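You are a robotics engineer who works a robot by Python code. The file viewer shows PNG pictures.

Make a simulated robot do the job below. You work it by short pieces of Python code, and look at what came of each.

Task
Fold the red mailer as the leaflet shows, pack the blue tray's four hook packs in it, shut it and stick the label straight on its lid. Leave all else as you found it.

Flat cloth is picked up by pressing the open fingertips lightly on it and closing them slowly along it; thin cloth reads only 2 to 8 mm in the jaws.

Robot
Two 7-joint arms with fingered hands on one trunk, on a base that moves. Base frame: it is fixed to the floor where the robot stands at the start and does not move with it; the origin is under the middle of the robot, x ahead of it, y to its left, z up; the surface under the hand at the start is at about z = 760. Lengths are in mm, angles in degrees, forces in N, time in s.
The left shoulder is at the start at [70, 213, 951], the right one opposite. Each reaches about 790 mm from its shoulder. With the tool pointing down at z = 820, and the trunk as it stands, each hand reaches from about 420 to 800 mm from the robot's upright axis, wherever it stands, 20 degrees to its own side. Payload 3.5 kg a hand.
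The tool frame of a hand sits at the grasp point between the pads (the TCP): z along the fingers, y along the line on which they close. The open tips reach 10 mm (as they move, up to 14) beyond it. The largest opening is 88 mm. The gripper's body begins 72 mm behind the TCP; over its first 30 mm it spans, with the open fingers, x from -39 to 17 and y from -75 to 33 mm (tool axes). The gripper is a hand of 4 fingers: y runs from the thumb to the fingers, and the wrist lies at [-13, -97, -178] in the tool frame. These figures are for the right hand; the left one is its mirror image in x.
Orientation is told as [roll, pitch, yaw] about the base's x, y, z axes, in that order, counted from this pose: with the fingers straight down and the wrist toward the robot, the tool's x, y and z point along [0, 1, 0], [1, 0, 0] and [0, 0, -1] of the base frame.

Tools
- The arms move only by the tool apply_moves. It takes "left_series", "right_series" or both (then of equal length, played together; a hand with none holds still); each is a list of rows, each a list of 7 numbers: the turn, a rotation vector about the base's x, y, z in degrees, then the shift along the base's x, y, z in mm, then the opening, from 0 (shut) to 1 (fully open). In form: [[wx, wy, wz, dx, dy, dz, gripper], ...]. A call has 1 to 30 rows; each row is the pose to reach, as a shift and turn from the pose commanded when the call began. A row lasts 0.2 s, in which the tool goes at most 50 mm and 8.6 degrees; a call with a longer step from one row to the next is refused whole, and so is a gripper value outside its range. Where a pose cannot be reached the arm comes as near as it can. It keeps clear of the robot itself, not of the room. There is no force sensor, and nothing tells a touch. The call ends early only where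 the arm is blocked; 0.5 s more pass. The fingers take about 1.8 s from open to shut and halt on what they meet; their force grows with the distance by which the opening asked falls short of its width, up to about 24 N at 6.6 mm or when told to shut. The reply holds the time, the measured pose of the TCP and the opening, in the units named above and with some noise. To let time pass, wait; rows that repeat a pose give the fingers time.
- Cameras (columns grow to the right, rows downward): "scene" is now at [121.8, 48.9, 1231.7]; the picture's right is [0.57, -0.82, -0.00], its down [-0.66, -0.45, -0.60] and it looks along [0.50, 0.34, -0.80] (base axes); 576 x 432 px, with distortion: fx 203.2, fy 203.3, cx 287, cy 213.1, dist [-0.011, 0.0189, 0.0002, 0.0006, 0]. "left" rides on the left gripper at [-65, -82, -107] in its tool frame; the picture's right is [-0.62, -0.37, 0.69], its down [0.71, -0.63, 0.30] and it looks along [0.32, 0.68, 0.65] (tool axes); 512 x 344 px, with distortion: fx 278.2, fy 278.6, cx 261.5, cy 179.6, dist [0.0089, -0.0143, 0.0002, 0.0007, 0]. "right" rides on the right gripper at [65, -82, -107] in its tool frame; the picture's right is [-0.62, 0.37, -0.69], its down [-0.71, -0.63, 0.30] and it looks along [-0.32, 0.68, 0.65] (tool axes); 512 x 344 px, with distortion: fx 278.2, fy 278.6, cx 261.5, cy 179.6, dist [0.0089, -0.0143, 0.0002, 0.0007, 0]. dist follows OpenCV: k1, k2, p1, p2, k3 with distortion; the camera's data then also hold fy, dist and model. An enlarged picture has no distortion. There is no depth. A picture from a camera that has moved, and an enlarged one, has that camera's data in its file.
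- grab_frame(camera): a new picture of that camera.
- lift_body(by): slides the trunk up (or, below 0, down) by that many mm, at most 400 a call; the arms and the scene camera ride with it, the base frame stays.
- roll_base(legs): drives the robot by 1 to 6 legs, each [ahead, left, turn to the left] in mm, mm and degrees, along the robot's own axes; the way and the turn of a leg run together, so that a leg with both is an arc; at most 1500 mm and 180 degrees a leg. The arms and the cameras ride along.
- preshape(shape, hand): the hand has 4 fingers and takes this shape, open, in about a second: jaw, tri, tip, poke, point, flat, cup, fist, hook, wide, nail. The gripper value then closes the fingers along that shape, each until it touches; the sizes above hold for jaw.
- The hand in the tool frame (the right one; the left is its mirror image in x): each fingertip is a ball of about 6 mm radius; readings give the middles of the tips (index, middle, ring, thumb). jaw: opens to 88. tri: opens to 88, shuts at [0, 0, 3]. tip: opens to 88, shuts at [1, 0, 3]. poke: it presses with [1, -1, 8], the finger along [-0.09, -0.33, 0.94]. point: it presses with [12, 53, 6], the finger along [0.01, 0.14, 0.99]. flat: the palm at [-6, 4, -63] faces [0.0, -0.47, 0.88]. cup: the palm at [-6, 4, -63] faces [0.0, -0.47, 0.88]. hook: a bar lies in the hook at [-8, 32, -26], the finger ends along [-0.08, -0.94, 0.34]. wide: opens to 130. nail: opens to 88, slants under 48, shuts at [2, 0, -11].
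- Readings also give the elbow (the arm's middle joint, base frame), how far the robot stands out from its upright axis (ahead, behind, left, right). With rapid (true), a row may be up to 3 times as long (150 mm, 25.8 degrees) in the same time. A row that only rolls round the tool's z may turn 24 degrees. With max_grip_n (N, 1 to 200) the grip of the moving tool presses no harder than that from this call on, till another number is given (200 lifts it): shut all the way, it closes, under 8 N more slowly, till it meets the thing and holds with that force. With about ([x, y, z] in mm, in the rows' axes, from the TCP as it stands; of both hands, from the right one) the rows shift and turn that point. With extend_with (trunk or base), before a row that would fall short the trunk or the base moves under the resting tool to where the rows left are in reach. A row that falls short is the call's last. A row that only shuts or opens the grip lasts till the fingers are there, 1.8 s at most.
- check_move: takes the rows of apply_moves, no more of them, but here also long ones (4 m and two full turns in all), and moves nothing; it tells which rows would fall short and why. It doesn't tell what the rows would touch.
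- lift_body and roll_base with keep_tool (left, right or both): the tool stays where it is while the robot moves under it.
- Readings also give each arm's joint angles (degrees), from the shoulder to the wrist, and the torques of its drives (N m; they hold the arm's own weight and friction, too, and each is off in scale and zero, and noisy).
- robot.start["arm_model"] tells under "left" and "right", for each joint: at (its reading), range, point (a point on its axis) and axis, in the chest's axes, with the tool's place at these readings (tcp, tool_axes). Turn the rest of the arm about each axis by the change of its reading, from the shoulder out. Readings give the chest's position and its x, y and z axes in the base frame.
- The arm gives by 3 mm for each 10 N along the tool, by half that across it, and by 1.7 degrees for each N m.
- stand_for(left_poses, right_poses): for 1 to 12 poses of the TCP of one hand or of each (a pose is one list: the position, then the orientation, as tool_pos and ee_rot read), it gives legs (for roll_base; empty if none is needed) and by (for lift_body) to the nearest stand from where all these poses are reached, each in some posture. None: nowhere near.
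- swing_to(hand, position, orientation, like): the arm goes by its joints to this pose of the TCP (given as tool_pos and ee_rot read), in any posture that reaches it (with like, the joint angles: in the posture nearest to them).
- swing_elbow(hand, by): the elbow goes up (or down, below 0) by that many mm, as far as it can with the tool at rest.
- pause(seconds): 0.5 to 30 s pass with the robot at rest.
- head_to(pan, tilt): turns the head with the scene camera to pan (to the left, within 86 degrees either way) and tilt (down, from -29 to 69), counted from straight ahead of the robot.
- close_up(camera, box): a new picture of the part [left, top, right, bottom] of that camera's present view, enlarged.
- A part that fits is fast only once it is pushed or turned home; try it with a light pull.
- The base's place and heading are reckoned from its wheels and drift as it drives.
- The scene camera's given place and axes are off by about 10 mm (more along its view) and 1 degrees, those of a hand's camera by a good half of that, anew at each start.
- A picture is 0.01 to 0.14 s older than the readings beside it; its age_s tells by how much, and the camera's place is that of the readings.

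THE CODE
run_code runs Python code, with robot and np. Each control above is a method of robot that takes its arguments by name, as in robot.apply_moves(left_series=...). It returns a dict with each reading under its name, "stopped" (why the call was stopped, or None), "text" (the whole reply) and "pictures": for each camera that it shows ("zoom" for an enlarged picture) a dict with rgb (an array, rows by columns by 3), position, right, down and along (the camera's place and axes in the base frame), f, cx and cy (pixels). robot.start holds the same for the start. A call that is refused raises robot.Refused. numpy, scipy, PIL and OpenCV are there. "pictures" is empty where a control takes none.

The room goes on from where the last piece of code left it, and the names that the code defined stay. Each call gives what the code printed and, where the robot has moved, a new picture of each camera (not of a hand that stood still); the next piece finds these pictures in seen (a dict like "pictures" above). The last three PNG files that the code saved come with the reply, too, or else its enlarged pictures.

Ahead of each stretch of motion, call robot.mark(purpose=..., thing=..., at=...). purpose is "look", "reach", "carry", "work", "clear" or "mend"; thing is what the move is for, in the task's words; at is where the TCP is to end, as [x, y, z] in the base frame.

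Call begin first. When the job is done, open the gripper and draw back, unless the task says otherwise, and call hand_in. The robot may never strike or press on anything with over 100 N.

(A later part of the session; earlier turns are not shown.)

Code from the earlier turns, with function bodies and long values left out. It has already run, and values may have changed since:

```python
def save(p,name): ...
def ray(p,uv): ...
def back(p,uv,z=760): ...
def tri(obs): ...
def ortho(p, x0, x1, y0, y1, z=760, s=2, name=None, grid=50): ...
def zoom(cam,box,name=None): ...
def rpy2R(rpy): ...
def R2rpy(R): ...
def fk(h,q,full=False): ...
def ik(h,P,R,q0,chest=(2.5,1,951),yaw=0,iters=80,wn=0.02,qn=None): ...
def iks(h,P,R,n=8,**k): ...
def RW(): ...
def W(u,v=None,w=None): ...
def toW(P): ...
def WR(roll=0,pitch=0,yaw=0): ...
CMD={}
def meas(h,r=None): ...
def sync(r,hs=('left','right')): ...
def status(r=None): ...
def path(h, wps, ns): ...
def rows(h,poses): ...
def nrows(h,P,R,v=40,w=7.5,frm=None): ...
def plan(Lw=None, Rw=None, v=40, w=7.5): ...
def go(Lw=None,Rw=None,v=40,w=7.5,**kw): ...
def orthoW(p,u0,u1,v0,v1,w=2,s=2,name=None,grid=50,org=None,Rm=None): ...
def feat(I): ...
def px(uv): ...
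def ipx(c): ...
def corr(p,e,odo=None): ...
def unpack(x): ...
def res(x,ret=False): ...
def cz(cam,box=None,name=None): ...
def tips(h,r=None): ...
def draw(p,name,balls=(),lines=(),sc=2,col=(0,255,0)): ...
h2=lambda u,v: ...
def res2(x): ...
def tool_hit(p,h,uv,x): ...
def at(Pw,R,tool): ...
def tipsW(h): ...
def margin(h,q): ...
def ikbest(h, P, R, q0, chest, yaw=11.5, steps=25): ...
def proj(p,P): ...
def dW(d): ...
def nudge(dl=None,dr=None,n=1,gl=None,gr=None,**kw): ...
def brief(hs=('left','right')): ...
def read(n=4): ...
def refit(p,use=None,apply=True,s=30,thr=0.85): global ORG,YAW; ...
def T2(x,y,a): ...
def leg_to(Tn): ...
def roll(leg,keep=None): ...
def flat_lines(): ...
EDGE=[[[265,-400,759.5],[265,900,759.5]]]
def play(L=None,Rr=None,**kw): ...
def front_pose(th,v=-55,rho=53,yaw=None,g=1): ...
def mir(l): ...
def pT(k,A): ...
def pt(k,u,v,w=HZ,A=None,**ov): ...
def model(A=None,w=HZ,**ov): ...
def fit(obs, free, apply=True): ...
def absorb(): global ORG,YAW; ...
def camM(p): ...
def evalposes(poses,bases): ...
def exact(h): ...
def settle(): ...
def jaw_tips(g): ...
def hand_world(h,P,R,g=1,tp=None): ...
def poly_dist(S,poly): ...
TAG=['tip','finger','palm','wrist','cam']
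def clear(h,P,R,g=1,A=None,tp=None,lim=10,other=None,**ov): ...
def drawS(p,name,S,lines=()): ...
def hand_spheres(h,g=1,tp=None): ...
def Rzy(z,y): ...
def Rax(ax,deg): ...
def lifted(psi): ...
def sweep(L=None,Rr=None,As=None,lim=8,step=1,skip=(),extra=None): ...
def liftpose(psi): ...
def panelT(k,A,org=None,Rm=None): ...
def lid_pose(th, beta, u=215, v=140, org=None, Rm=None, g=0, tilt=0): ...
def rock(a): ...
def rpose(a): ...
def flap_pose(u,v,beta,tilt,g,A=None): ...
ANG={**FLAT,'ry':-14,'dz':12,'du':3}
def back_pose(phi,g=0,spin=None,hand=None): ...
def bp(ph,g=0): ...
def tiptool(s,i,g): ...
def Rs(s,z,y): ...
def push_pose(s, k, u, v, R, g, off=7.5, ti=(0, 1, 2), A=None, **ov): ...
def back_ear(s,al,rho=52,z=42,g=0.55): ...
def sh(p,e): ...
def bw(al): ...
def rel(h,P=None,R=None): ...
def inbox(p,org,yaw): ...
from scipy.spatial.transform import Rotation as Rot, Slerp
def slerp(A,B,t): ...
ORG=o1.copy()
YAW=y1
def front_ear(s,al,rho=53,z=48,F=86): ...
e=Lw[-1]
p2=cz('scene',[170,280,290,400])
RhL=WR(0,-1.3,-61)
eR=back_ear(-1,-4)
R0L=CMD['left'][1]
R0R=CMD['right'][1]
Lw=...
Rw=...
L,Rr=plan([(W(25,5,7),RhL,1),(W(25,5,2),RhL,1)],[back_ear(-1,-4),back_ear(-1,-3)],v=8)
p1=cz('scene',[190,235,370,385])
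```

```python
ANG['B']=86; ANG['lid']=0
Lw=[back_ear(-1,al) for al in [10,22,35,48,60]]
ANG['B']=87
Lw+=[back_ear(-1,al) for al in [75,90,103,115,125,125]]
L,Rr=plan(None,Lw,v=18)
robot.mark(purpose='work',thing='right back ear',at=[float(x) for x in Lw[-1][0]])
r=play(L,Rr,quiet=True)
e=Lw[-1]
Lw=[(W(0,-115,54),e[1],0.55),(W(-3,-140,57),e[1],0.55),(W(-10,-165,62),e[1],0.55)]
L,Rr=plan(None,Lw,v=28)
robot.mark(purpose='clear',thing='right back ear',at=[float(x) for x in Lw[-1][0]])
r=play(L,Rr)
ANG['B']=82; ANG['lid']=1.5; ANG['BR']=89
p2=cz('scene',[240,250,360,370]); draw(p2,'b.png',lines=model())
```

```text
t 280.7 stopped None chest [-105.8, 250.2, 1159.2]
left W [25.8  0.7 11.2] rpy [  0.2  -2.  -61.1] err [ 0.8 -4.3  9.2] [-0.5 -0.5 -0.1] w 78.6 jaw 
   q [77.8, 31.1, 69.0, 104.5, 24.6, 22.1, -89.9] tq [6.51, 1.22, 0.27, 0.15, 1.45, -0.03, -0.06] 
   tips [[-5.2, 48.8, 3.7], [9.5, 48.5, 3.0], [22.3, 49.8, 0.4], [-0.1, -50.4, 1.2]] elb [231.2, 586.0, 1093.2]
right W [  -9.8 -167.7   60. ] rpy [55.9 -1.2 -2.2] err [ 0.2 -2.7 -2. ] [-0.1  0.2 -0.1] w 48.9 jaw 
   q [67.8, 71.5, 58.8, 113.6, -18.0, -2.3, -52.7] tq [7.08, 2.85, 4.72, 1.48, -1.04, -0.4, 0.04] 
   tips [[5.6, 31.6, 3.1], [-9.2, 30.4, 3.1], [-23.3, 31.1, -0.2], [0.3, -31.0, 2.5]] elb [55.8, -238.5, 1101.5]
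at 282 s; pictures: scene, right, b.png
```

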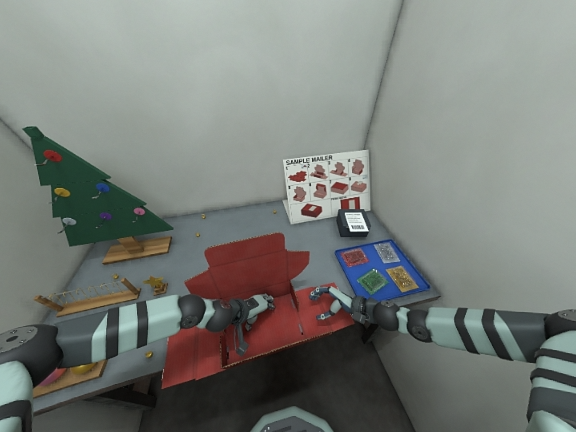

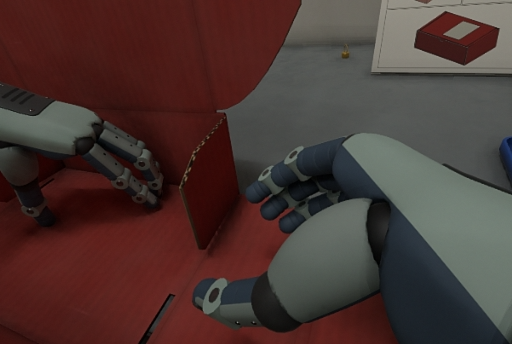

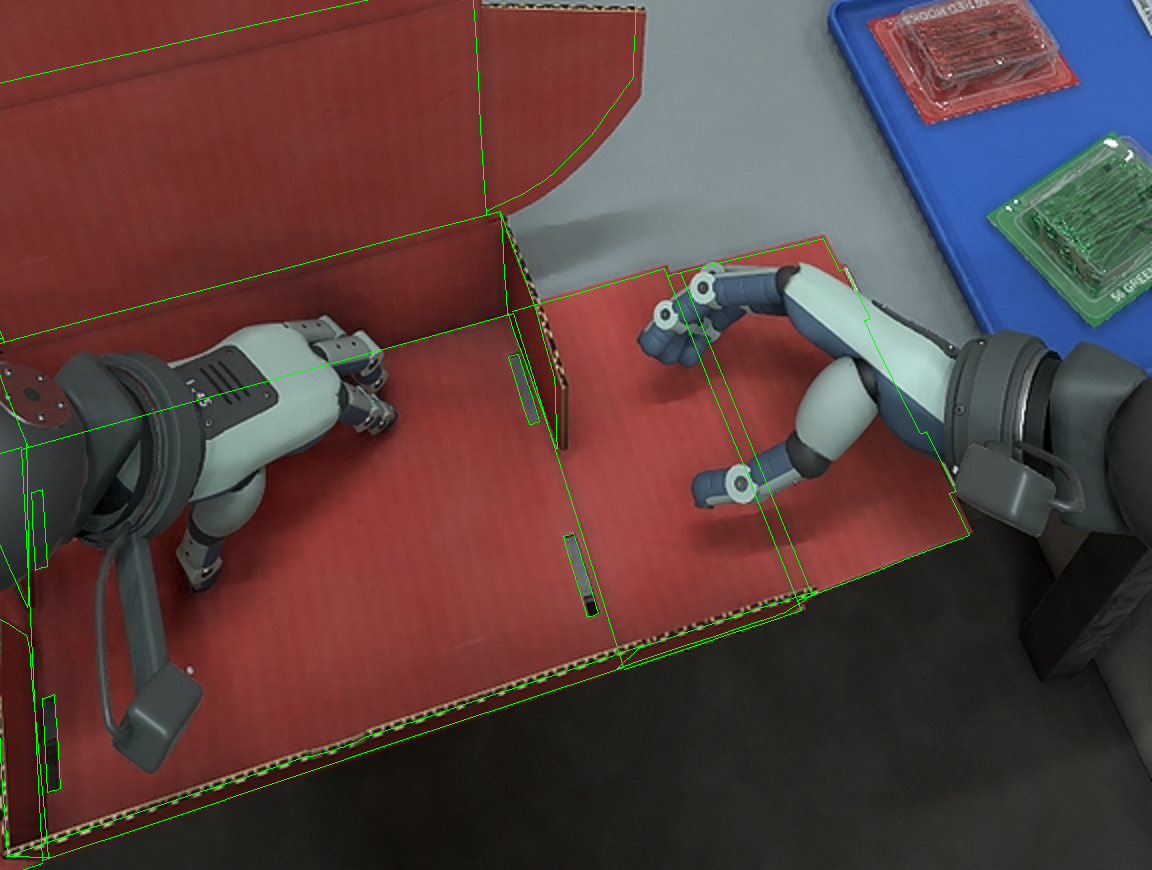

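```python
ANG['BR']=86
e=front_ear(-1,-8,F=79)
Rw=[(W(-30,-194,74),slerp(CMD['right'][1],e[1],0.4),0.45),(W(-61,-207,75),e[1],0.38),(W(-81,-197,62),e[1],0.36),e]
L,Rr=plan(None,Rw,v=36); sweep(None,Rr)
Rw2=[front_ear(-1,al,F=f) for al,f in [(5,84),(18,86),(30,86),(43,86),(55,88),(68,90),(80,90),(90,89),(100,88),(112,87),(125,86),(125,86)]]
robot.mark(purpose='reach',thing='right front ear',at=[float(x) for x in e[0]])
r=play(L,Rr,quiet=True)
L,Rr=plan(None,Rw2,v=18)
robot.mark(purpose='work',thing='right front ear',at=[float(x) for x in Rw2[-1][0]])
r=play(L,Rr,quiet=True)
e=Rw2[-1]
Rw=[(W(-22,-115,56),e[1],0.08),(W(-24,-140,60),e[1],0.1),(W(-30,-165,66),e[1],0.2)]
L,Rr=plan(None,Rw,v=30)
robot.mark(purpose='clear',thing='right front ear',at=[float(x) for x in Rw[-1][0]])
r=play(L,Rr)
ANG['FR']=88
p2=cz('scene',[240,250,360,370]); draw(p2,'b.png',lines=model())
```

```text
5 rows; closest (mm,row): {'l floor:tip': (-7, 0), 'l B:tip': (2, 0), 'l B:finger': (6, 0), 'l table:tip': (-6, 0), 'r FR:tip': (6, 3)}
t 289.1 stopped None chest [-106.9, 250.5, 1160.6]
left W [25.4  2.3 11.6] rpy [  0.1  -1.6 -61.5] err [ 0.4 -2.7  9.6] [-0.2 -0.2 -0.5] w 77.3 jaw 
   q [77.9, 31.0, 68.9, 104.4, 25.0, 21.7, -89.9] tq [6.78, 0.16, 1.37, -0.03, 0.72, 0.07, 0.16] 
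   tips [[-5.2, 48.8, 3.7], [9.5, 50.3, 3.2], [22.3, 49.8, 0.4], [0.6, -48.2, -0.2]] elb [227.2, 585.3, 1093.6]
right W [ -28.1 -165.2   62.5] rpy [62.6 -0.4 -6.5] err [ 1.9 -0.2 -3.5] [-0.1  0.2 -0.3] w 16.4 jaw 
   q [64.2, 72.0, 54.9, 114.7, -28.7, -3.5, -50.4] tq [6.3, 3.01, 4.06, 2.08, -1.02, -0.39, 0.05] 
   tips [[5.4, 13.7, 2.8], [-9.1, 15.0, 3.7], [-23.3, 15.1, 0.5], [-0.3, -15.8, 1.6]] elb [48.0, -238.9, 1093.3]
at 290 s; pictures: scene, right, b.png
```

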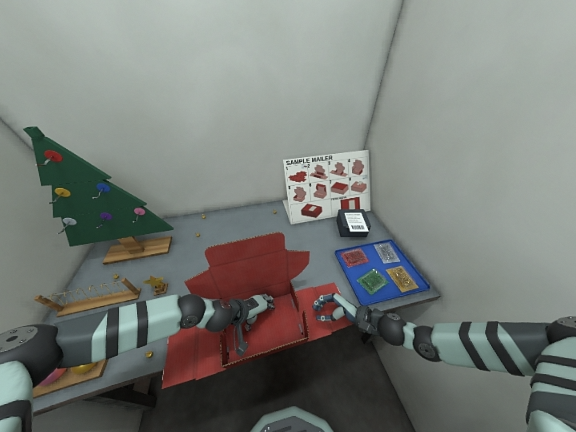

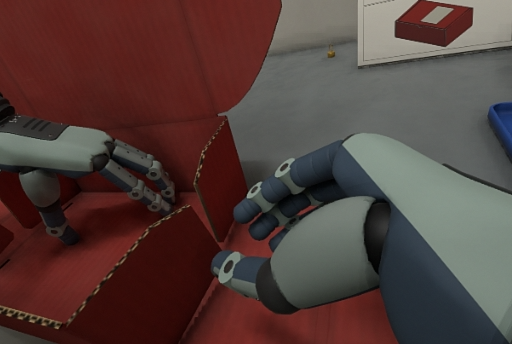

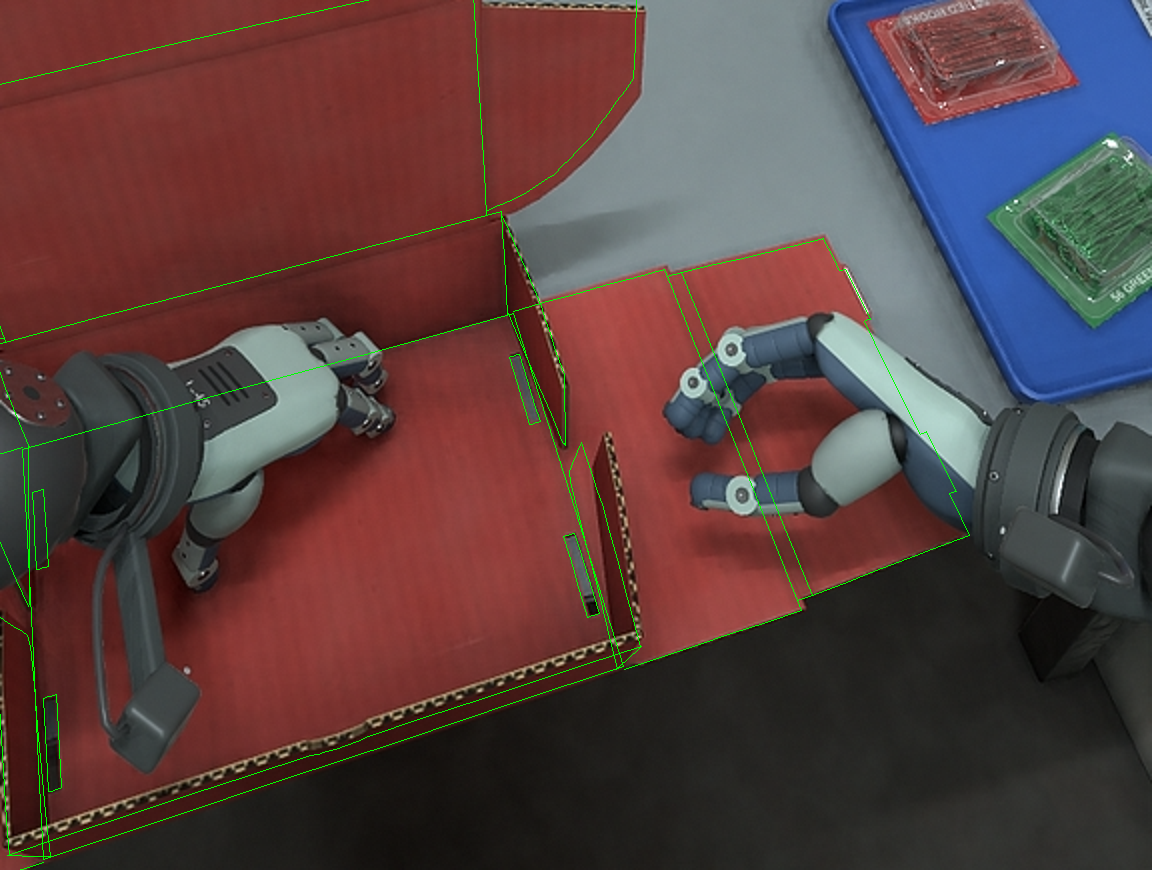

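```python
ANG['FR']=80;ANG['F']=81
fit([(p2,(608,435),'FR',(-141,-189.5)),(p2,(640,635),'F',(-158,-114.5)),(p2,(594,614),'floor',(-58,-111.5)),(p2,(514,356),'floor',(58,-111.5)),(p2,(54,791),'floor',(-58,111.5)),(p2,(970,536),'IR',(-73,-280.5)),(p2,(645,10),'LR',(282,-177.5)),(p2,(503,214),'B',(158,-114.5)),(p2,(565,388),'BR',(140,-189.5))],['FR','F','du','dv','rz','B','lid','BR']); absorb(); print(ORG,YAW)
def Rgb(s,gam,beta):
    c,sn=np.cos(np.radians(gam)),-s*np.sin(np.radians(gam)); cb,sb=np.cos(np.radians(beta)),np.sin(np.radians(beta))
    z=np.array([cb*c,cb*sn,-sb]); y=np.array([sb*c,sb*sn,cb]); x=np.cross(y,z)
    return RW()@np.c_[x,y,z]
print(np.round(Rgb(-1,61,90)-WR(0,0,61),3))
for g in [1,0.8,0.6,0.4,0.2,0.1,0]: print(g,np.round(jaw_tips(g),1).tolist())
S=hand_world('right',np.zeros(3),np.eye(3),1); print(np.round(S,0).tolist()); print(TAG)
print(robot.start['arm_model']['right'])
```

```text
{'FR': 78.6, 'F': 81.5, 'du': 0.2, 'dv': 0.0, 'rz': 0.0, 'B': 84.7, 'lid': 2.5, 'BR': 86.6} res mm [-0.1 -0.9 -0.7  0.6 -0.4  1.1  0.   0.4  0.9 -0.4 -0.2 -0.7  0.6 -0.3
  0.3  1.7 -0.4 -1.1]
[305.73589191 245.29552267 759.5       ] 2.4846502834303825
[[ 0. -0.  0.]
 [-0.  0.  0.]
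 [ 0.  0.  0.]]
1 [[5.0, 49.0, 2.0], [-9.0, 50.0, 3.0], [-23.0, 50.0, 0.0], [0.0, -50.0, 1.0]]
0.8 [[5.0, 40.4, 3.2], [-9.0, 41.2, 4.0], [-23.0, 41.2, 1.0], [0.0, -41.4, 2.4]]
0.6 [[5.0, 31.8, 3.8], [-9.0, 32.4, 4.4], [-23.0, 32.4, 1.4], [0.0, -32.8, 3.2]]
0.4 [[5.0, 23.2, 4.0], [-9.0, 23.6, 4.4], [-23.0, 23.6, 1.4], [0.0, -24.2, 3.6]]
0.2 [[5.0, 14.6, 3.8], [-9.0, 14.8, 4.0], [-23.0, 14.8, 1.0], [0.0, -15.6, 3.6]]
0.1 [[5.0, 10.3, 3.4], [-9.0, 10.4, 3.5], [-23.0, 10.4, 0.5], [0.0, -11.3, 3.3]]
0 [[5.0, 6.0, 3.0], [-9.0, 6.0, 3.0], [-23.0, 6.0, 0.0], [0.0, -7.0, 3.0]]
[[8.0, 24.0, -60.0, 9.0, 1.0], [8.0, 30.0, -50.0, 9.0, 1.0], [7.0, 36.0, -41.0, 8.0, 1.0], [6.0, 41.0, -31.0, 8.0, 1.0], [6.0, 41.0, -31.0, 8.0, 0.0], [6.0, 43.0, -24.0, 8.0, 0.0], [6.0, 44.0, -18.0, 7.0, 0.0], [6.0, 46.0, -11.0, 7.0, 0.0], [5.0, 47.0, -5.0, 6.0, 0.0], [5.0, 49.0, 2.0, 6.0, 0.0], [-10.0, 24.0, -60.0, 9.0, 1.0], [-10.0, 28.0, -50.0, 9.0, 1.0], [-10.0, 33.0, -39.0, 8.0, 1.0], [-10.0, 37.0, -28.0, 8.0, 1.0], [-10.0, 37.0, -28.0, 8.0, 0.0], [-9.0, 40.0, -22.0, 8.0, 0.0], [-9.0, 42.0, -16.0, 7.0, 0.0], [-9.0, 45.0, -10.0, 7.0, 0.0], [-9.0, 47.0, -3.0, 6.0, 0.0], [-9.0, 50.0, 3.0, 6.0, 0.0], [-28.0, 24.0, -60.0, 9.0, 1.0], [-27.0, 31.0, -51.0, 9.0, 1.0], [-26.0, 37.0, -42.0, 8.0, 1.0], [-26.0, 44.0, -33.0, 8.0, 1.0], [-26.0, 44.0, -33.0, 8.0, 0.0], [-25.0, 45.0, -26.0, 8.0, 0.0], [-24.0, 46.0, -20.0, 7.0, 0.0], [-24.0, 48.0, -13.0, 7.0, 0.0], [-24.0, 49.0, -7.0, 6.0, 0.0], [-23.0, 50.0, 0.0, 6.0, 0.0], [0.0, -37.0, -50.0, 10.0, 1.0], [0.0, -42.0, -42.0, 9.0, 1.0], [0.0, -46.0, -34.0, 9.0, 1.0], [0.0, -51.0, -26.0, 8.0, 1.0], [0.0, -51.0, -26.0, 8.0, 0.0], [0.0, -50.0, -21.0, 8.0, 0.0], [0.0, -50.0, -15.0, 7.0, 0.0], [0.0, -50.0, -10.0, 7.0, 0.0], [0.0, -50.0, -4.0, 6.0, 0.0], [0.0, -50.0, 1.0, 6.0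, 0.0], [0.0, -27.0, -88.0, 16.0, 2.0], [0.0, -30.0, -74.0, 16.0, 2.0], [0.0, -34.0, -60.0, 15.0, 2.0], [5.0, 18.0, -68.0, 13.0, 2.0], [4.0, 5.0, -77.0, 14.0, 2.0], [3.0, -7.0, -86.0, 14.0, 2.0], [3.0, -20.0, -94.0, 15.0, 2.0], [2.0, -32.0, -103.0, 15.0, 2.0], [1.0, -45.0, -112.0, 16.0, 2.0], [-10.0, 18.0, -68.0, 13.0, 2.0], [-10.0, 5.0, -77.0, 14.0, 2.0], [-10.0, -7.0, -86.0, 14.0, 2.0], [-11.0, -20.0, -94.0, 15.0, 2.0], [-11.0, -32.0, -103.0, 15.0, 2.0], [-11.0, -45.0, -112.0, 16.0, 2.0], [-25.0, 18.0, -68.0, 13.0, 2.0], [-25.0, 5.0, -77.0, 14.0, 2.0], [-24.0, -7.0, -86.0, 14.0, 2.0], [-24.0, -20.0, -94.0, 15.0, 2.0], [-23.0, -32.0, -103.0, 15.0, 2.0], [-23.0, -45.0, -112.0, 16.0, 2.0], [15.0, -59.0, -129.0, 12.0, 3.0], [11.0, -48.0, -137.0, 12.0, 3.0], [1.0, -40.0, -143.0, 12.0, 3.0], [-13.0, -37.0, -146.0, 12.0, 3.0], [-27.0, -40.0, -143.0, 12.0, 3.0], [-37.0, -48.0, -137.0, 12.0, 3.0], [-41.0, -59.0, -129.0, 12.0, 3.0], [-37.0, -71.0, -120.0, 12.0, 3.0], [-27.0, -79.0, -114.0, 12.0, 3.0], [-13.0, -82.0, -112.0, 12.0, 3.0], [1.0, -79.0, -114.0, 12.0, 3.0], [11.0, -71.0, -120.0, 12.0, 3.0], [-13.0, -97.0, -178.0, 40.0, 3.0], [-13.0, -79.0, -154.0, 30.0, 3.0], [69.0, -90.0, -115.0, 21.0, 4.0], [60.0, -92.0, -122.0, 9.0, 4.0], [49.0, -89.0, -126.0, 9.0, 4.0], [38.0, -86.0, -131.0, 9.0, 4.0], [26.0, -83.0, -136.0, 9.0, 4.0], [15.0, -80.0, -140.0, 9.0, 4.0]]
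['tip', 'finger', 'palm', 'wrist', 'cam']
{'at': [151.39, -15.93, 39.69, 67.31, 41.33, -41.6, 1.35], 'range': [[-66.0, 170.0], [-23.0, 147.0], [-147.0, 147.0], [2.0, 144.0], [-84.0, 84.0], [-115.0, 115.0], [-172.0, 172.0]], 'point': [[67.7, -146.8, 0.1], [67.7, -214.2, 0.0], [108.2, -190.0, 74.9], [220.1, -115.8, 234.5], [386.1, 33.7, 228.9], [457.0, 34.9, 214.8], [490.2, 35.0, 171.0]], 'axis': [[0.0, -1.0, -0.0014], [0.8791, 0.0007, -0.4767], [0.4584, 0.2733, 0.8457], [-0.6621, 0.7398, 0.1197], [-0.1942, -0.0151, -0.9808], [0.0191, -0.9998, 0.0116], [0.6045, 0.0024, -0.7966]], 'slides': [False, False, False, False, False, False, False], 'tcp': [554.5, 48.0, 37.3], 'tool_axes': [[-0.0004, 1.0, 0.0026], [1.0, 0.0004, 0.0034], [0.0034, 0.0027, -1.0]]}
at 290 s; pictures: none, as the robot has not moved
```

```python
def HN(s): return 'left' if s>0 else 'right'
def fpose(s,u,d,w,gam,beta,g,i=1):
    R=Rgb(s,gam,beta); t=np.array(jaw_tips(g)[i],float); t[0]*=-s
    return (W(u,s*d,w)-R@t,R,float(g))
def chain(s,t1,t2,t3):
    k='L' if s>0 else 'R'; return {'S'+k:t1,'P'+k:t2,'I'+k:t3}
def raise_pose(s,phi,u,gam,beta,g,r=132):
    d=117.5+r*np.cos(np.radians(phi))+7.5*np.sin(np.radians(phi)); w=1.5+r*np.sin(np.radians(phi))-7.5*np.cos(np.radians(phi))
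    return fpose(s,u,d,w,gam,beta,g)
def roll_geo(psi,rho,wt,dt=125.0):
    a=np.radians(psi); t2=min(psi*0.6,90)
    H=np.array([117.5-7*np.sin(np.radians(t2)),81+7*np.cos(np.radians(t2))])
    c=H+rho*np.array([-np.sin(a),np.cos(a)])+7.5*np.array([np.cos(a),np.sin(a)])
    dv=c-np.array([dt,wt]); D=np.hypot(*dv); beta=np.degrees(np.arctan2(-dv[0],dv[1]))
    return c,D,beta,t2
def roll_pose(s,psi,rho,wt,u,dt=125.0):
    c,D,beta,t2=roll_geo(psi,rho,wt,dt); g=np.clip((D-13)/87,0,1)
    return fpose(s,u,c[0],c[1],90,beta,g),chain(s,90,t2,psi-t2)
def trayclear(h,P,R,g):
    S=hand_world(h,P,R,g); dx=np.maximum(np.maximum(292-S[:,0],S[:,0]-533),0); dy=np.maximum(np.maximum(-370-S[:,1],S[:,1]+82),0); dz=np.maximum(S[:,2]-795,0)
    return round(float((np.sqrt(dx*dx+dy*dy+dz*dz)-S[:,3]).min()))
s=-1
for phi,u,gam,beta,g in [(-5,-70,40,30,1),(0,-70,40,30,1),(8,-68,40,30,1),(16,-58,44,30,1),(30,-50,52,32,0.95),(45,-42,60,34,0.9),(60,-32,68,35,0.87),(75,-22,76,34,0.85),(90,-12,84,33,0.85),(100,-5,90,31,0.85)]:
    o=raise_pose(s,phi,u,gam,beta,g); ps_=np.clip(phi*0.6,0,22)
    tw=[np.round(o[0]+o[1]@np.array(t),0)[0] for t in jaw_tips(g)]
    print(phi,np.round(toW(o[0])),tw,clear('right',*o,lim=15,**chain(s,max(phi-ps_*0.37,0),ps_/2,ps_/2)),trayclear('right',*o))
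for psi,rho,wt in [(40,52,54),(55,52,56),(70,52,58),(90,52,58),(110,52,56),(135,53,51),(150,54,40),(165,55,31),(180,55,27)]:
    o,A=roll_pose(s,psi,rho,wt,0); print(psi,np.round(toW(o[0])),np.round(roll_geo(psi,rho,wt)[2]),round(o[2],2),clear('right',*o,lim=12,**A),trayclear('right',*o))
```

```text
-5 [ -97. -259.  -59.] [np.float64(236.0), np.float64(247.0), np.float64(254.0), np.float64(202.0)] {'IR:tip': 2, 'IR:finger': 5, 'table:tip': 5} 64
0 [ -97. -260.  -48.] [np.float64(236.0), np.float64(247.0), np.float64(254.0), np.float64(202.0)] {'IR:tip': -7, 'IR:finger': 5, 'table:tip': 5} 63
8 [ -95. -260.  -29.] [np.float64(238.0), np.float64(249.0), np.float64(256.0), np.float64(204.0)] {'IR:tip': -4, 'IR:finger': 2, 'table:tip': 11} 62
16 [ -84. -259.  -11.] [np.float64(247.0), np.float64(258.0), np.float64(267.0), np.float64(216.0)] {'IR:tip': -4, 'IR:finger': 2} 54
30 [ -74. -252.   22.] [np.float64(254.0), np.float64(266.0), np.float64(276.0), np.float64(228.0)] {'IR:tip': -5, 'IR:finger': 3} 58
45 [ -64. -236.   54.] [np.float64(260.0), np.float64(273.0), np.float64(284.0), np.float64(241.0)] {'IR:tip': -5, 'IR:finger': 7} 64
60 [ -51. -213.   78.] [np.float64(268.0), np.float64(282.0), np.float64(294.0), np.float64(256.0)] {'IR:tip': -4} 53
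75 [ -37. -183.   93.] [np.float64(277.0), np.float64(291.0), np.float64(304.0), np.float64(272.0)] {'IR:tip': -2} 47
90 [ -24. -151.   99.] [np.float64(285.0), np.float64(299.0), np.float64(313.0), np.float64(287.0)] {'IR:tip': 0} 39
100 [ -14. -128.   98.] [np.float64(291.0), np.float64(305.0), np.float64(319.0), np.float64(298.0)] {'FR:tip': 11, 'IR:tip': 0} 31
40 [  -9. -109.   95.] 26.0 0.85 {'FR:tip': -3, 'BR:tip': 12, 'SR:tip': 2, 'IR:tip': 0} 12
55 [  -9. -103.   92.] 37.0 0.81 {'FR:tip': -3, 'BR:tip': 12, 'SR:tip': 1, 'IR:tip': 0} 48
70 [ -9. -98.  88.] 48.0 0.76 {'FR:tip': -3, 'FR:finger': 11, 'BR:tip': 12, 'SR:tip': 1, 'IR:tip': 0} 85
90 [ -9. -94.  79.] 62.0 0.7 {'FR:tip': -3, 'FR:finger': 8, 'BR:tip': 12, 'SR:tip': 1, 'IR:tip': 0} 128
110 [ -9. -93.  69.] 75.0 0.63 {'FR:tip': -3, 'FR:finger': 5, 'BR:tip': 12, 'SR:tip': 0, 'PR:tip': 11, 'IR:tip': 0} 155
135 [ -9. -96.  55.] 91.0 0.51 {'FR:tip': -4, 'FR:finger': 0, 'BR:tip': 11, 'SR:tip': 0, 'SR:finger': 7, 'PR:tip': 8, 'PR:finger': 7, 'IR:tip': 0} 182
150 [  -9. -101.   43.] 92.0 0.4 {'FR:tip': -5, 'FR:finger': -1, 'BR:tip': 10, 'SR:tip': 0, 'SR:finger': 8, 'SR:palm': 11, 'PR:finger': 8, 'PR:palm': 11, 'IR:tip': 0} 175
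165 [  -9. -107.   35.] 92.0 0.26 {'FR:tip': -7, 'FR:finger': -1, 'FR:palm': 8, 'BR:tip': 9, 'SR:tip': 0, 'SR:finger': 10, 'SR:palm': 9, 'PR:palm': 9, 'IR:tip': 0} 164
180 [  -9. -113.   30.] 93.0 0.1 {'FR:tip': -7, 'FR:finger': -1, 'FR:palm': 8, 'BR:tip': 8, 'SR:tip': 0, 'SR:finger': 10, 'PR:palm': 10, 'IR:tip': 0, 'IR:palm': 10} 157
at 290 s; pictures: none, as the robot has not moved
```

```python
s=-1
a0=raise_pose(s,-7,-98,40,30,1); a1=raise_pose(s,-6,-70,40,30,1)
R0=CMD['right'][1]
Rw=[(W(-75,-215,72),slerp(R0,a0[1],0.35),0.5),(W(-125,-250,40),slerp(R0,a0[1],0.75),0.85),(W(-130,-259,-20),a0[1],1),a0,a1]
hL=(W(22,40,2),WR(0,-1.6,-58),1)
print(clear('left',W(22,40,11),hL[1],1,lim=25))
for psi,rho,wt in [(70,52,58),(90,52,58),(110,52,56),(135,53,51),(150,54,40)]:
    o,A=roll_pose(s,psi,rho,wt,0); print(psi,clear('left',W(22,40,11),hL[1],1,lim=25,other=hand_world('right',*o),**A))
Lw=[(W(24,6,16),hL[1],1),(W(22,38,16),hL[1],1),(W(22,40,9),hL[1],1),hL,hL]
L,Rr=plan(Lw,Rw,v=40); sweep(L,Rr,lim=20)
r=play(L,Rr,check=True)
print(len(L))
```

```text
{'floor:tip': -2, 'floor:finger': 10, 'floor:palm': 19, 'F:palm': -17, 'F:wrist': -7, 'B:tip': 20, 'BL:tip': 24, 'table:tip': 1, 'table:finger': 13, 'table:palm': 22}
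70 {'floor:tip': -2, 'floor:finger': 10, 'floor:palm': 19, 'F:palm': -17, 'F:wrist': -7, 'B:tip': 20, 'BL:tip': 24, 'table:tip': 1, 'table:finger': 13, 'table:palm': 22}
90 {'floor:tip': -2, 'floor:finger': 10, 'floor:palm': 19, 'F:palm': -17, 'F:wrist': -7, 'B:tip': 20, 'BL:tip': 24, 'table:tip': 1, 'table:finger': 13, 'table:palm': 22}
110 {'floor:tip': -2, 'floor:finger': 10, 'floor:palm': 19, 'F:palm': -17, 'F:wrist': -7, 'B:tip': 20, 'BL:tip': 24, 'IR:tip': 21, 'IR:finger': 21, 'IR:palm': 22, 'table:tip': 1, 'table:finger': 13, 'table:palm': 22}
135 {'floor:tip': -2, 'floor:finger': 10, 'floor:palm': 19, 'F:palm': -17, 'F:wrist': -7, 'B:tip': 20, 'BL:tip': 24, 'table:tip': 1, 'table:finger': 13, 'table:palm': 22}
150 {'floor:tip': -2, 'floor:finger': 10, 'floor:palm': 19, 'F:palm': -17, 'F:wrist': -7, 'B:tip': 20, 'BL:tip': 24, 'table:tip': 1, 'table:finger': 13, 'table:palm': 22}
20 rows; closest (mm,row): {'l floor:tip': (-8, 18), 'l floor:finger': (1, 18), 'l F:cam': (-1, 1), 'l B:tip': (3, 0), 'l B:finger': (9, 0), 'l table:tip': (-8, 18), 'l F:wrist': (-9, 6), 'l F:palm': (-17, 11), 'l table:finger': (4, 18), 'l floor:palm': (10, 18), 'l table:palm': (13, 18), 'r IR:tip': (4, 19), 'r IR:finger': (6, 19), 'r table:tip': (5, 19)}
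every row is in reach
left fingertips at the last pose, as now bent (base frame): [[351.0, 244.0, 757.0], [357.0, 246.0, 770.0], [360.0, 248.0, 784.0], [301.0, 328.0, 759.0]]
right fingertips at the last pose, as now bent (base frame): [[225.0, -9.0, 708.0], [235.0, -18.0, 708.0], [242.0, -31.0, 710.0], [216.0, -23.0, 683.0]]
20
at 293 s; pictures: scene
```

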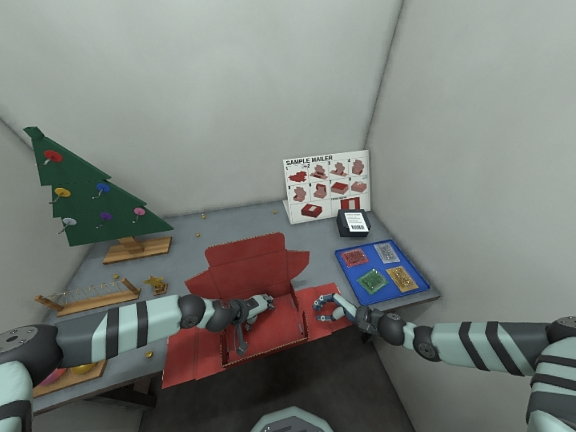

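```python
import types,builtins,dis
used={}
def gl(code):
    out={i.argval for i in dis.get_instructions(code) if i.opname=='LOAD_GLOBAL'}
    for c in code.co_consts:
        if isinstance(c,types.CodeType): out|=gl(c)
    return out
for k,v in list(globals().items()):
    if isinstance(v,types.FunctionType) and v.__code__.co_filename.startswith('code'):
        for n_ in gl(v.__code__):
            if n_ in globals() and not callable(globals()[n_]) and not isinstance(globals()[n_],types.ModuleType): used.setdefault(n_,[]).append(k)
for k,v in used.items(): print(k,v[:6])
R0=np.array([[0,1,0],[1,0,0],[0,0,-1.]])
print(np.round(Rgb(-1,61,90)-WR(0,0,61),3))
```

```text
robot ['zoom', 'cz', 'read', 'roll', '_play', 'exact']
R0 ['rpy2R', 'R2rpy', 'liftpose']
AM ['fk', 'ik', 'iks', 'margin', 'ikbest']
rng ['iks']
YAW ['RW', 'refit', 'absorb']
ORG ['W', 'toW', 'orthoW', 'panelT', 'lid_pose', 'rock']
LAST ['meas', 'sync', 'status', 'f', 'tips', 'brief']
CMD ['sync', 'status', 'path', 'rows', 'nrows', 'plan']
box ['px', 'ipx']
nP ['unpack']
keys ['unpack', 'res']
V ['res']
obs ['res']
ci ['res']
CE ['cz']
tobs ['res2']
ANG ['pt', 'model', 'fit', 'absorb', 'flap_pose', 'back_pose']
FPT ['refit']
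TB ['refit']
TEMPL ['refit']
THJ ['front_pose']
HZ ['pT']
PAN ['pT', 'model', 'clear']
CAMT ['exact']
TAG ['clear']
STAR ['sweep']
PS ['rpose']
RS ['rpose']
REL ['back_pose']
eL ['bw']
[[ 0. -0.  0.]
 [-0.  0.  0.]
 [ 0.  0.  0.]]
at 293 s; pictures: none, as the robot has not moved
```

```python
hL=(W(22,40,2),WR(0,-1.6,-58),1)
print(clear('left',W(22,40,11),hL[1],1,lim=25))
for psi,rho,wt in [(70,52,58),(90,52,58),(110,52,56),(135,53,51),(150,54,40)]:
    o,A=roll_pose(s,psi,rho,wt,0); print(psi,clear('left',W(22,40,11),hL[1],1,lim=25,other=hand_world('right',*o),**A))
Rc=CMD['right'][1]
Rw=[(W(-75,-215,72),slerp(Rc,a0[1],0.35),0.5),(W(-125,-250,40),slerp(Rc,a0[1],0.75),0.85),(W(-130,-259,-20),a0[1],1),a0,a1]
Lw=[(W(24,6,16),hL[1],1),(W(22,38,16),hL[1],1),(W(22,40,9),hL[1],1),hL,hL]
L,Rr=plan(Lw,Rw,v=40); sweep(L,Rr,lim=20)
r=play(L,Rr,check=True)
print(len(L))
```

```text
{'floor:tip': 0, 'floor:finger': 25, 'F:cam': 22, 'B:tip': 4, 'B:finger': 7, 'B:palm': 20, 'FL:tip': 23, 'FL:finger': 23, 'BL:tip': 25, 'BL:finger': 25, 'lid:finger': 19, 'lid:palm': 20, 'table:tip': 3}
70 {'floor:tip': 0, 'floor:finger': 25, 'F:cam': 22, 'B:tip': 4, 'B:finger': 7, 'B:palm': 20, 'FL:tip': 23, 'FL:finger': 23, 'BL:tip': 25, 'BL:finger': 25, 'lid:finger': 19, 'lid:palm': 20, 'table:tip': 3}
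90 {'floor:tip': 0, 'floor:finger': 25, 'F:cam': 22, 'B:tip': 4, 'B:finger': 7, 'B:palm': 20, 'FL:tip': 23, 'FL:finger': 23, 'BL:tip': 25, 'BL:finger': 25, 'lid:finger': 19, 'lid:palm': 20, 'table:tip': 3}
110 {'floor:tip': 0, 'floor:finger': 25, 'F:cam': 22, 'B:tip': 4, 'B:finger': 7, 'B:palm': 20, 'FL:tip': 23, 'FL:finger': 23, 'BL:tip': 25, 'BL:finger': 25, 'lid:finger': 19, 'lid:palm': 20, 'table:tip': 3}
135 {'floor:tip': 0, 'floor:finger': 25, 'F:cam': 22, 'B:tip': 4, 'B:finger': 7, 'B:palm': 20, 'FL:tip': 23, 'FL:finger': 23, 'BL:tip': 25, 'BL:finger': 25, 'lid:finger': 19, 'lid:palm': 20, 'table:tip': 3}
150 {'floor:tip': 0, 'floor:finger': 25, 'F:cam': 22, 'B:tip': 4, 'B:finger': 7, 'B:palm': 20, 'FL:tip': 23, 'FL:finger': 23, 'BL:tip': 25, 'BL:finger': 25, 'lid:finger': 19, 'lid:palm': 20, 'table:tip': 3}
15 rows; closest (mm,row): {'l floor:tip': (-7, 13), 'l floor:finger': (16, 13), 'l F:cam': (13, 13), 'l B:tip': (3, 0), 'l B:finger': (5, 0), 'l B:palm': (17, 0), 'l lid:finger': (16, 3), 'l lid:palm': (18, 0), 'l table:tip': (-6, 13), 'r IR:tip': (4, 14), 'l table:finger': (19, 13), 'r IR:finger': (6, 14), 'r table:tip': (5, 14)}
every row is in reach
left fingertips at the last pose, as now bent (base frame): [[349.0, 243.0, 760.0], [361.0, 249.0, 760.0], [373.0, 257.0, 763.0], [298.0, 326.0, 759.0]]
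right fingertips at the last pose, as now bent (base frame): [[225.0, -9.0, 708.0], [235.0, -18.0, 708.0], [242.0, -31.0, 710.0], [216.0, -23.0, 683.0]]
15
at 295 s; pictures: scene
```

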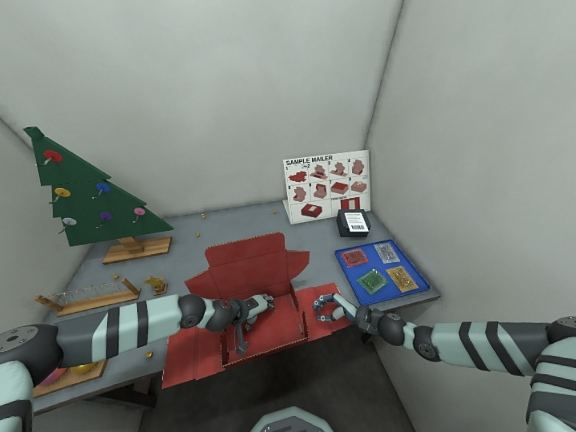

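```python
a0=raise_pose(s,-8.5,-98,40,30,1); a1=raise_pose(s,-7.5,-71,40,30,1)
Rw[-2:]=[a0,a1]
L,Rr=plan(Lw,Rw,v=40)
robot.mark(purpose='reach',thing='right side wall of the mailer',at=[float(x) for x in a1[0]])
r=play(L,Rr)
p2=cz('scene',[260,270,370,380]); draw(p2,'a.png',lines=model()+[EDGE] if False else model())
pr=cz('right'); draw(pr,'b.png',lines=model())
print(tips('right'))
```

```text
t 300.2 stopped None chest [-107.8, 251.8, 1160.4]
left W [23.1 38.  11.1] rpy [  0.   -2.5 -58.1] err [ 1.1 -2.   9.1] [-0.8 -0.5 -0.1] w 87.2 jaw 
   q [77.5, 37.8, 67.4, 108.6, 21.7, 23.2, -91.6] tq [6.29, -0.46, 0.62, -0.55, 1.02, 0.13, -0.02] 
   tips [[-5.2, 48.8, 3.7], [9.0, 49.2, 3.6], [22.3, 49.8, 0.4], [-0.1, -51.0, 1.0]] elb [211.4, 617.3, 1098.2]
right W [ -97.4 -262.5  -67.7] rpy [ -0.6 -60.1  40.5] err [ 0.5 -4.3 -2.7] [-0.2 -0.3 -0. ] w 83.3 jaw 
   q [-2.2, 39.2, 116.2, 46.4, -73.6, -62.4, -96.3] tq [2.35, 7.63, 1.64, 0.54, -1.01, -0.1, 0.03] 
   tips [[5.4, 49.7, 2.8], [-9.0, 50.0, 3.4], [-22.5, 49.7, 0.3], [-0.3, -49.8, 0.6]] elb [-42.4, -127.6, 915.5]
[[236.06755622   1.31281363 733.46089098]
 [246.28623002  -8.85514575 733.49705257]
 [253.30624577 -20.72239686 734.85268156]
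 [202.23163709 -38.00153021 648.33103168]]
at 300 s; pictures: scene, right, left, a.png, b.png
```

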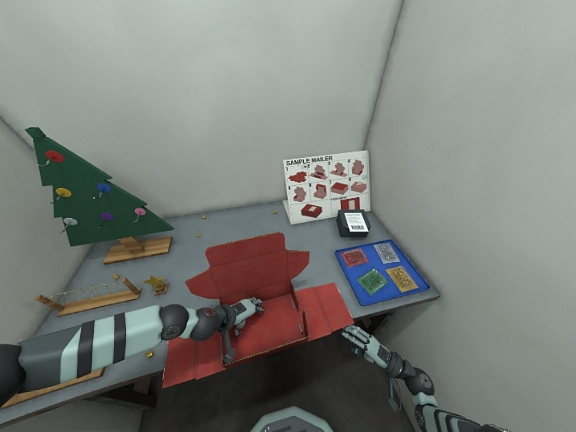

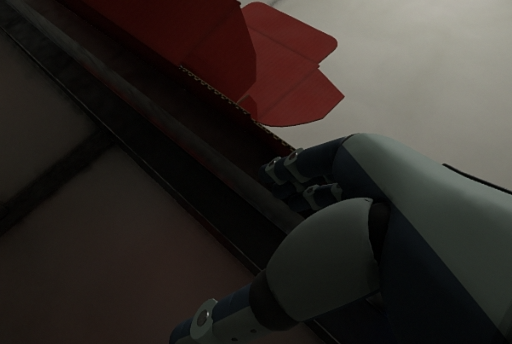

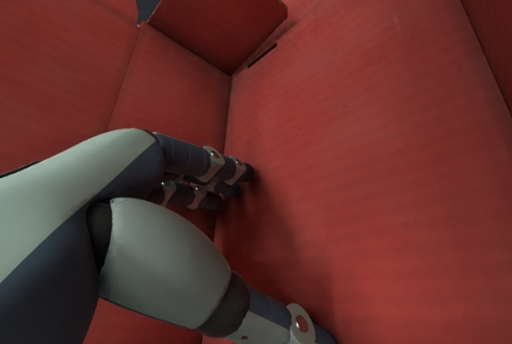

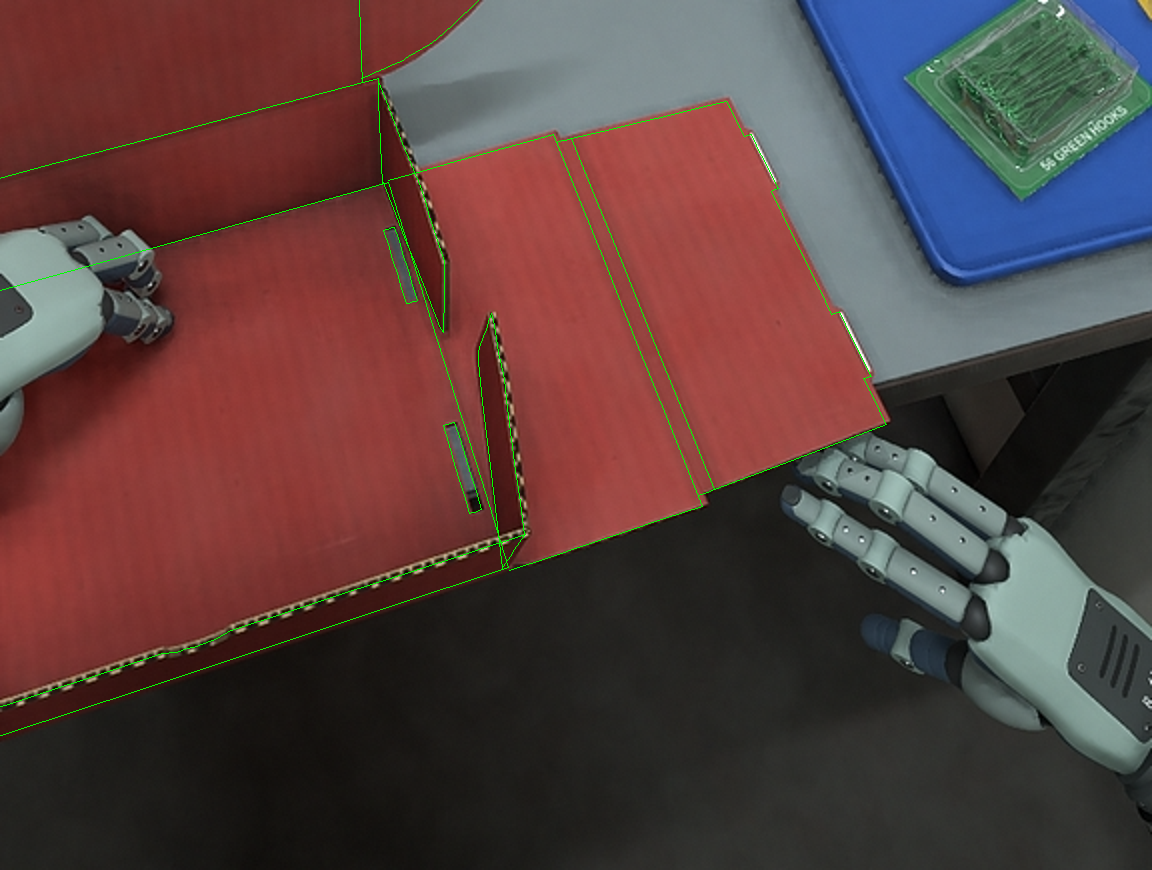

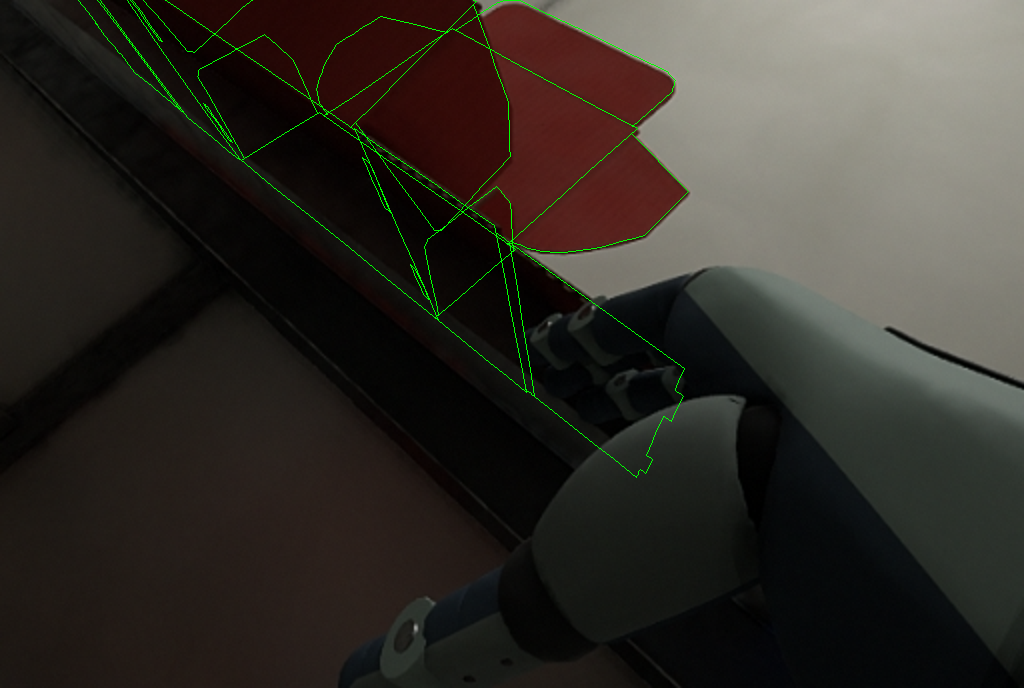

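```python
RAISE=[(0,-69.5,40,30,1),(8,-67,40,30,1),(16,-58,44,30,1),(30,-50,52,32,0.95),(45,-42,60,34,0.9),(60,-32,68,35,0.87),(75,-22,76,34,0.85),(90,-12,84,33,0.85),(100,-5,90,33,0.85)]
ROLL=[(55,52,56),(70,52,58),(90,52,58),(110,52,56),(135,53,51),(150,54,40),(165,55,31),(180,55,27)]
Rw=[raise_pose(s,*a,r=130) for a in RAISE]+[roll_pose(s,*a,0)[0] for a in ROLL]
print(robot.check_move(right_series=rows('right',Rw) if False else [list(np.r_[np.degrees(Rot.from_matrix(R@CMD['right'][1].T).as_rotvec()),P-CMD['right'][0],g]) for P,R,g in Rw])['text'][:600])
L,Rr=plan(None,Rw[:4],v=20)
robot.mark(purpose='work',thing='right side wall of the mailer',at=[float(x) for x in Rw[-1][0]])
r=play(L,Rr)
p2=cz('scene',[260,270,370,380]); draw(p2,'a.png',lines=model(**chain(s,24,9,9)))
```

```text
every row is in reach
right fingertips at the last pose, as now bent (base frame): [[294.0, 179.0, 784.0], [309.0, 180.0, 783.0], [323.0, 181.0, 786.0], [304.0, 80.0, 789.0]]
t 301.9 stopped None chest [-106.6, 250.8, 1162.4]
left W [23.4 37.6 10.7] rpy [  0.2  -1.9 -58.1] err [ 1.4 -2.4  8.7] [-0.1 -0.3 -0.1] w 80.2 jaw 
   q [77.7, 37.4, 67.4, 108.5, 22.5, 23.4, -91.1] tq [6.47, -0.24, 1.02, 0.0, 0.89, -0.03, 0.05] 
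   tips [[-5.2, 48.8, 3.7], [9.5, 53.5, 3.1], [22.3, 49.8, 0.4], [0.8, -51.8, 0.3]] elb [213.2, 613.0, 1098.9]
right W [ -72.9 -254.8   20.1] rpy [  0.  -57.8  51.8] err [ 1.5 -4.3 -1.1] [-0.2  0.1 -0.2] w 81.2 jaw 
   q [16.0, 64.9, 92.3, 80.2, -60.4, -51.1, -107.7] tq [4.51, 8.61, 2.77, 1.24, -1.2, -0.26, -0.01] 
   tips [[5.1, 46.1, 3.8], [-9.1, 45.8, 3.8], [-22.6, 47.4, -0.5], [0.4, -47.9, 1.8]] elb [-6.2, -217.8, 1016.2]
at 303 s; pictures: scene, right, left, a.png
```

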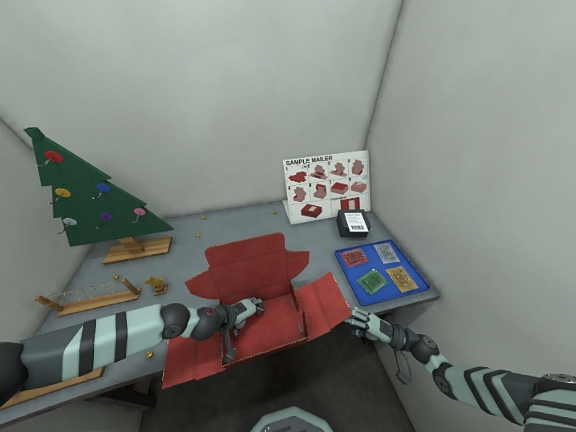

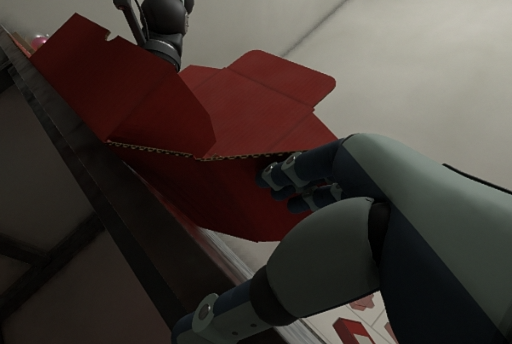

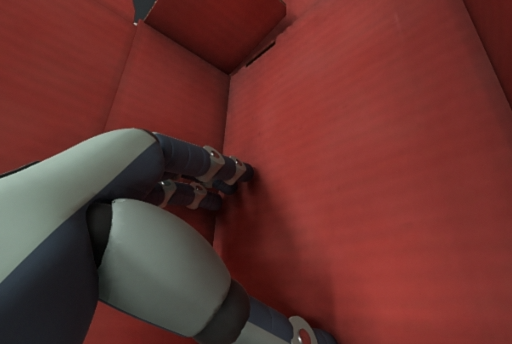

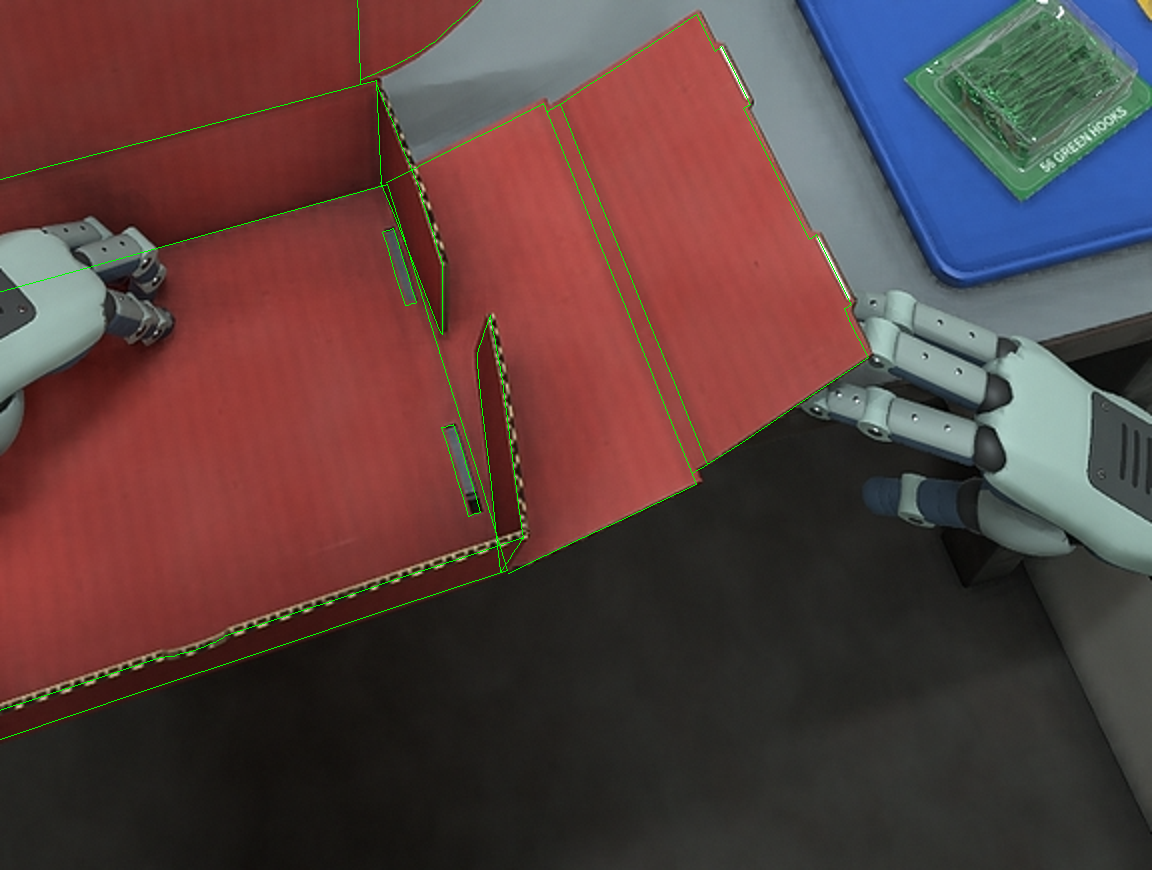

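```python
L,Rr=plan(None,Rw[4:10],v=25)
r=play(L,Rr)
p2=cz('scene',[250,250,360,360]); draw(p2,'a.png',lines=model(**chain(s,90,33,22)))
pr=cz('right'); draw(pr,'b.png',lines=model(**chain(s,90,33,22)))
print(tipsW('right'))
```

```text
t 307.6 stopped None chest [-105.1, 250.6, 1161.4]
left W [23.9 35.8 11. ] rpy [  0.2  -1.9 -58.2] err [ 1.9 -4.2  9. ] [-0.1 -0.3 -0.2] w 79.1 jaw 
   q [77.7, 37.4, 67.5, 108.5, 22.3, 23.5, -91.2] tq [5.62, 0.75, 0.07, 0.09, 1.19, 0.09, -0.06] 
   tips [[-5.2, 48.8, 3.7], [9.1, 50.6, 3.5], [22.3, 49.8, 0.4], [0.1, -51.3, 0.4]] elb [214.6, 613.1, 1099.5]
right W [  -7.9 -107.6   89. ] rpy [ -0.  -53.8  90.2] err [ 1.1 -4.3 -2.8] [0.4 0.  0.2] w 70.5 jaw 
   q [59.6, 52.7, 76.1, 84.7, -13.2, -61.6, -120.3] tq [10.01, 2.91, 4.67, 1.46, -0.71, -0.11, 0.0] 
   tips [[5.4, 40.1, 3.0], [-9.1, 42.3, 3.0], [-23.2, 41.6, -0.1], [0.5, -41.6, 2.9]] elb [122.2, -183.1, 1056.4]
[[ -13.40404873  -81.47021185  119.58729151]
 [   1.09096524  -80.11638954  121.3626042 ]
 [  15.20182183  -82.97837429  122.62860955]
 [  -8.32242054 -129.78463262   53.71769458]]
at 310 s; pictures: scene, right, a.png, b.png
```

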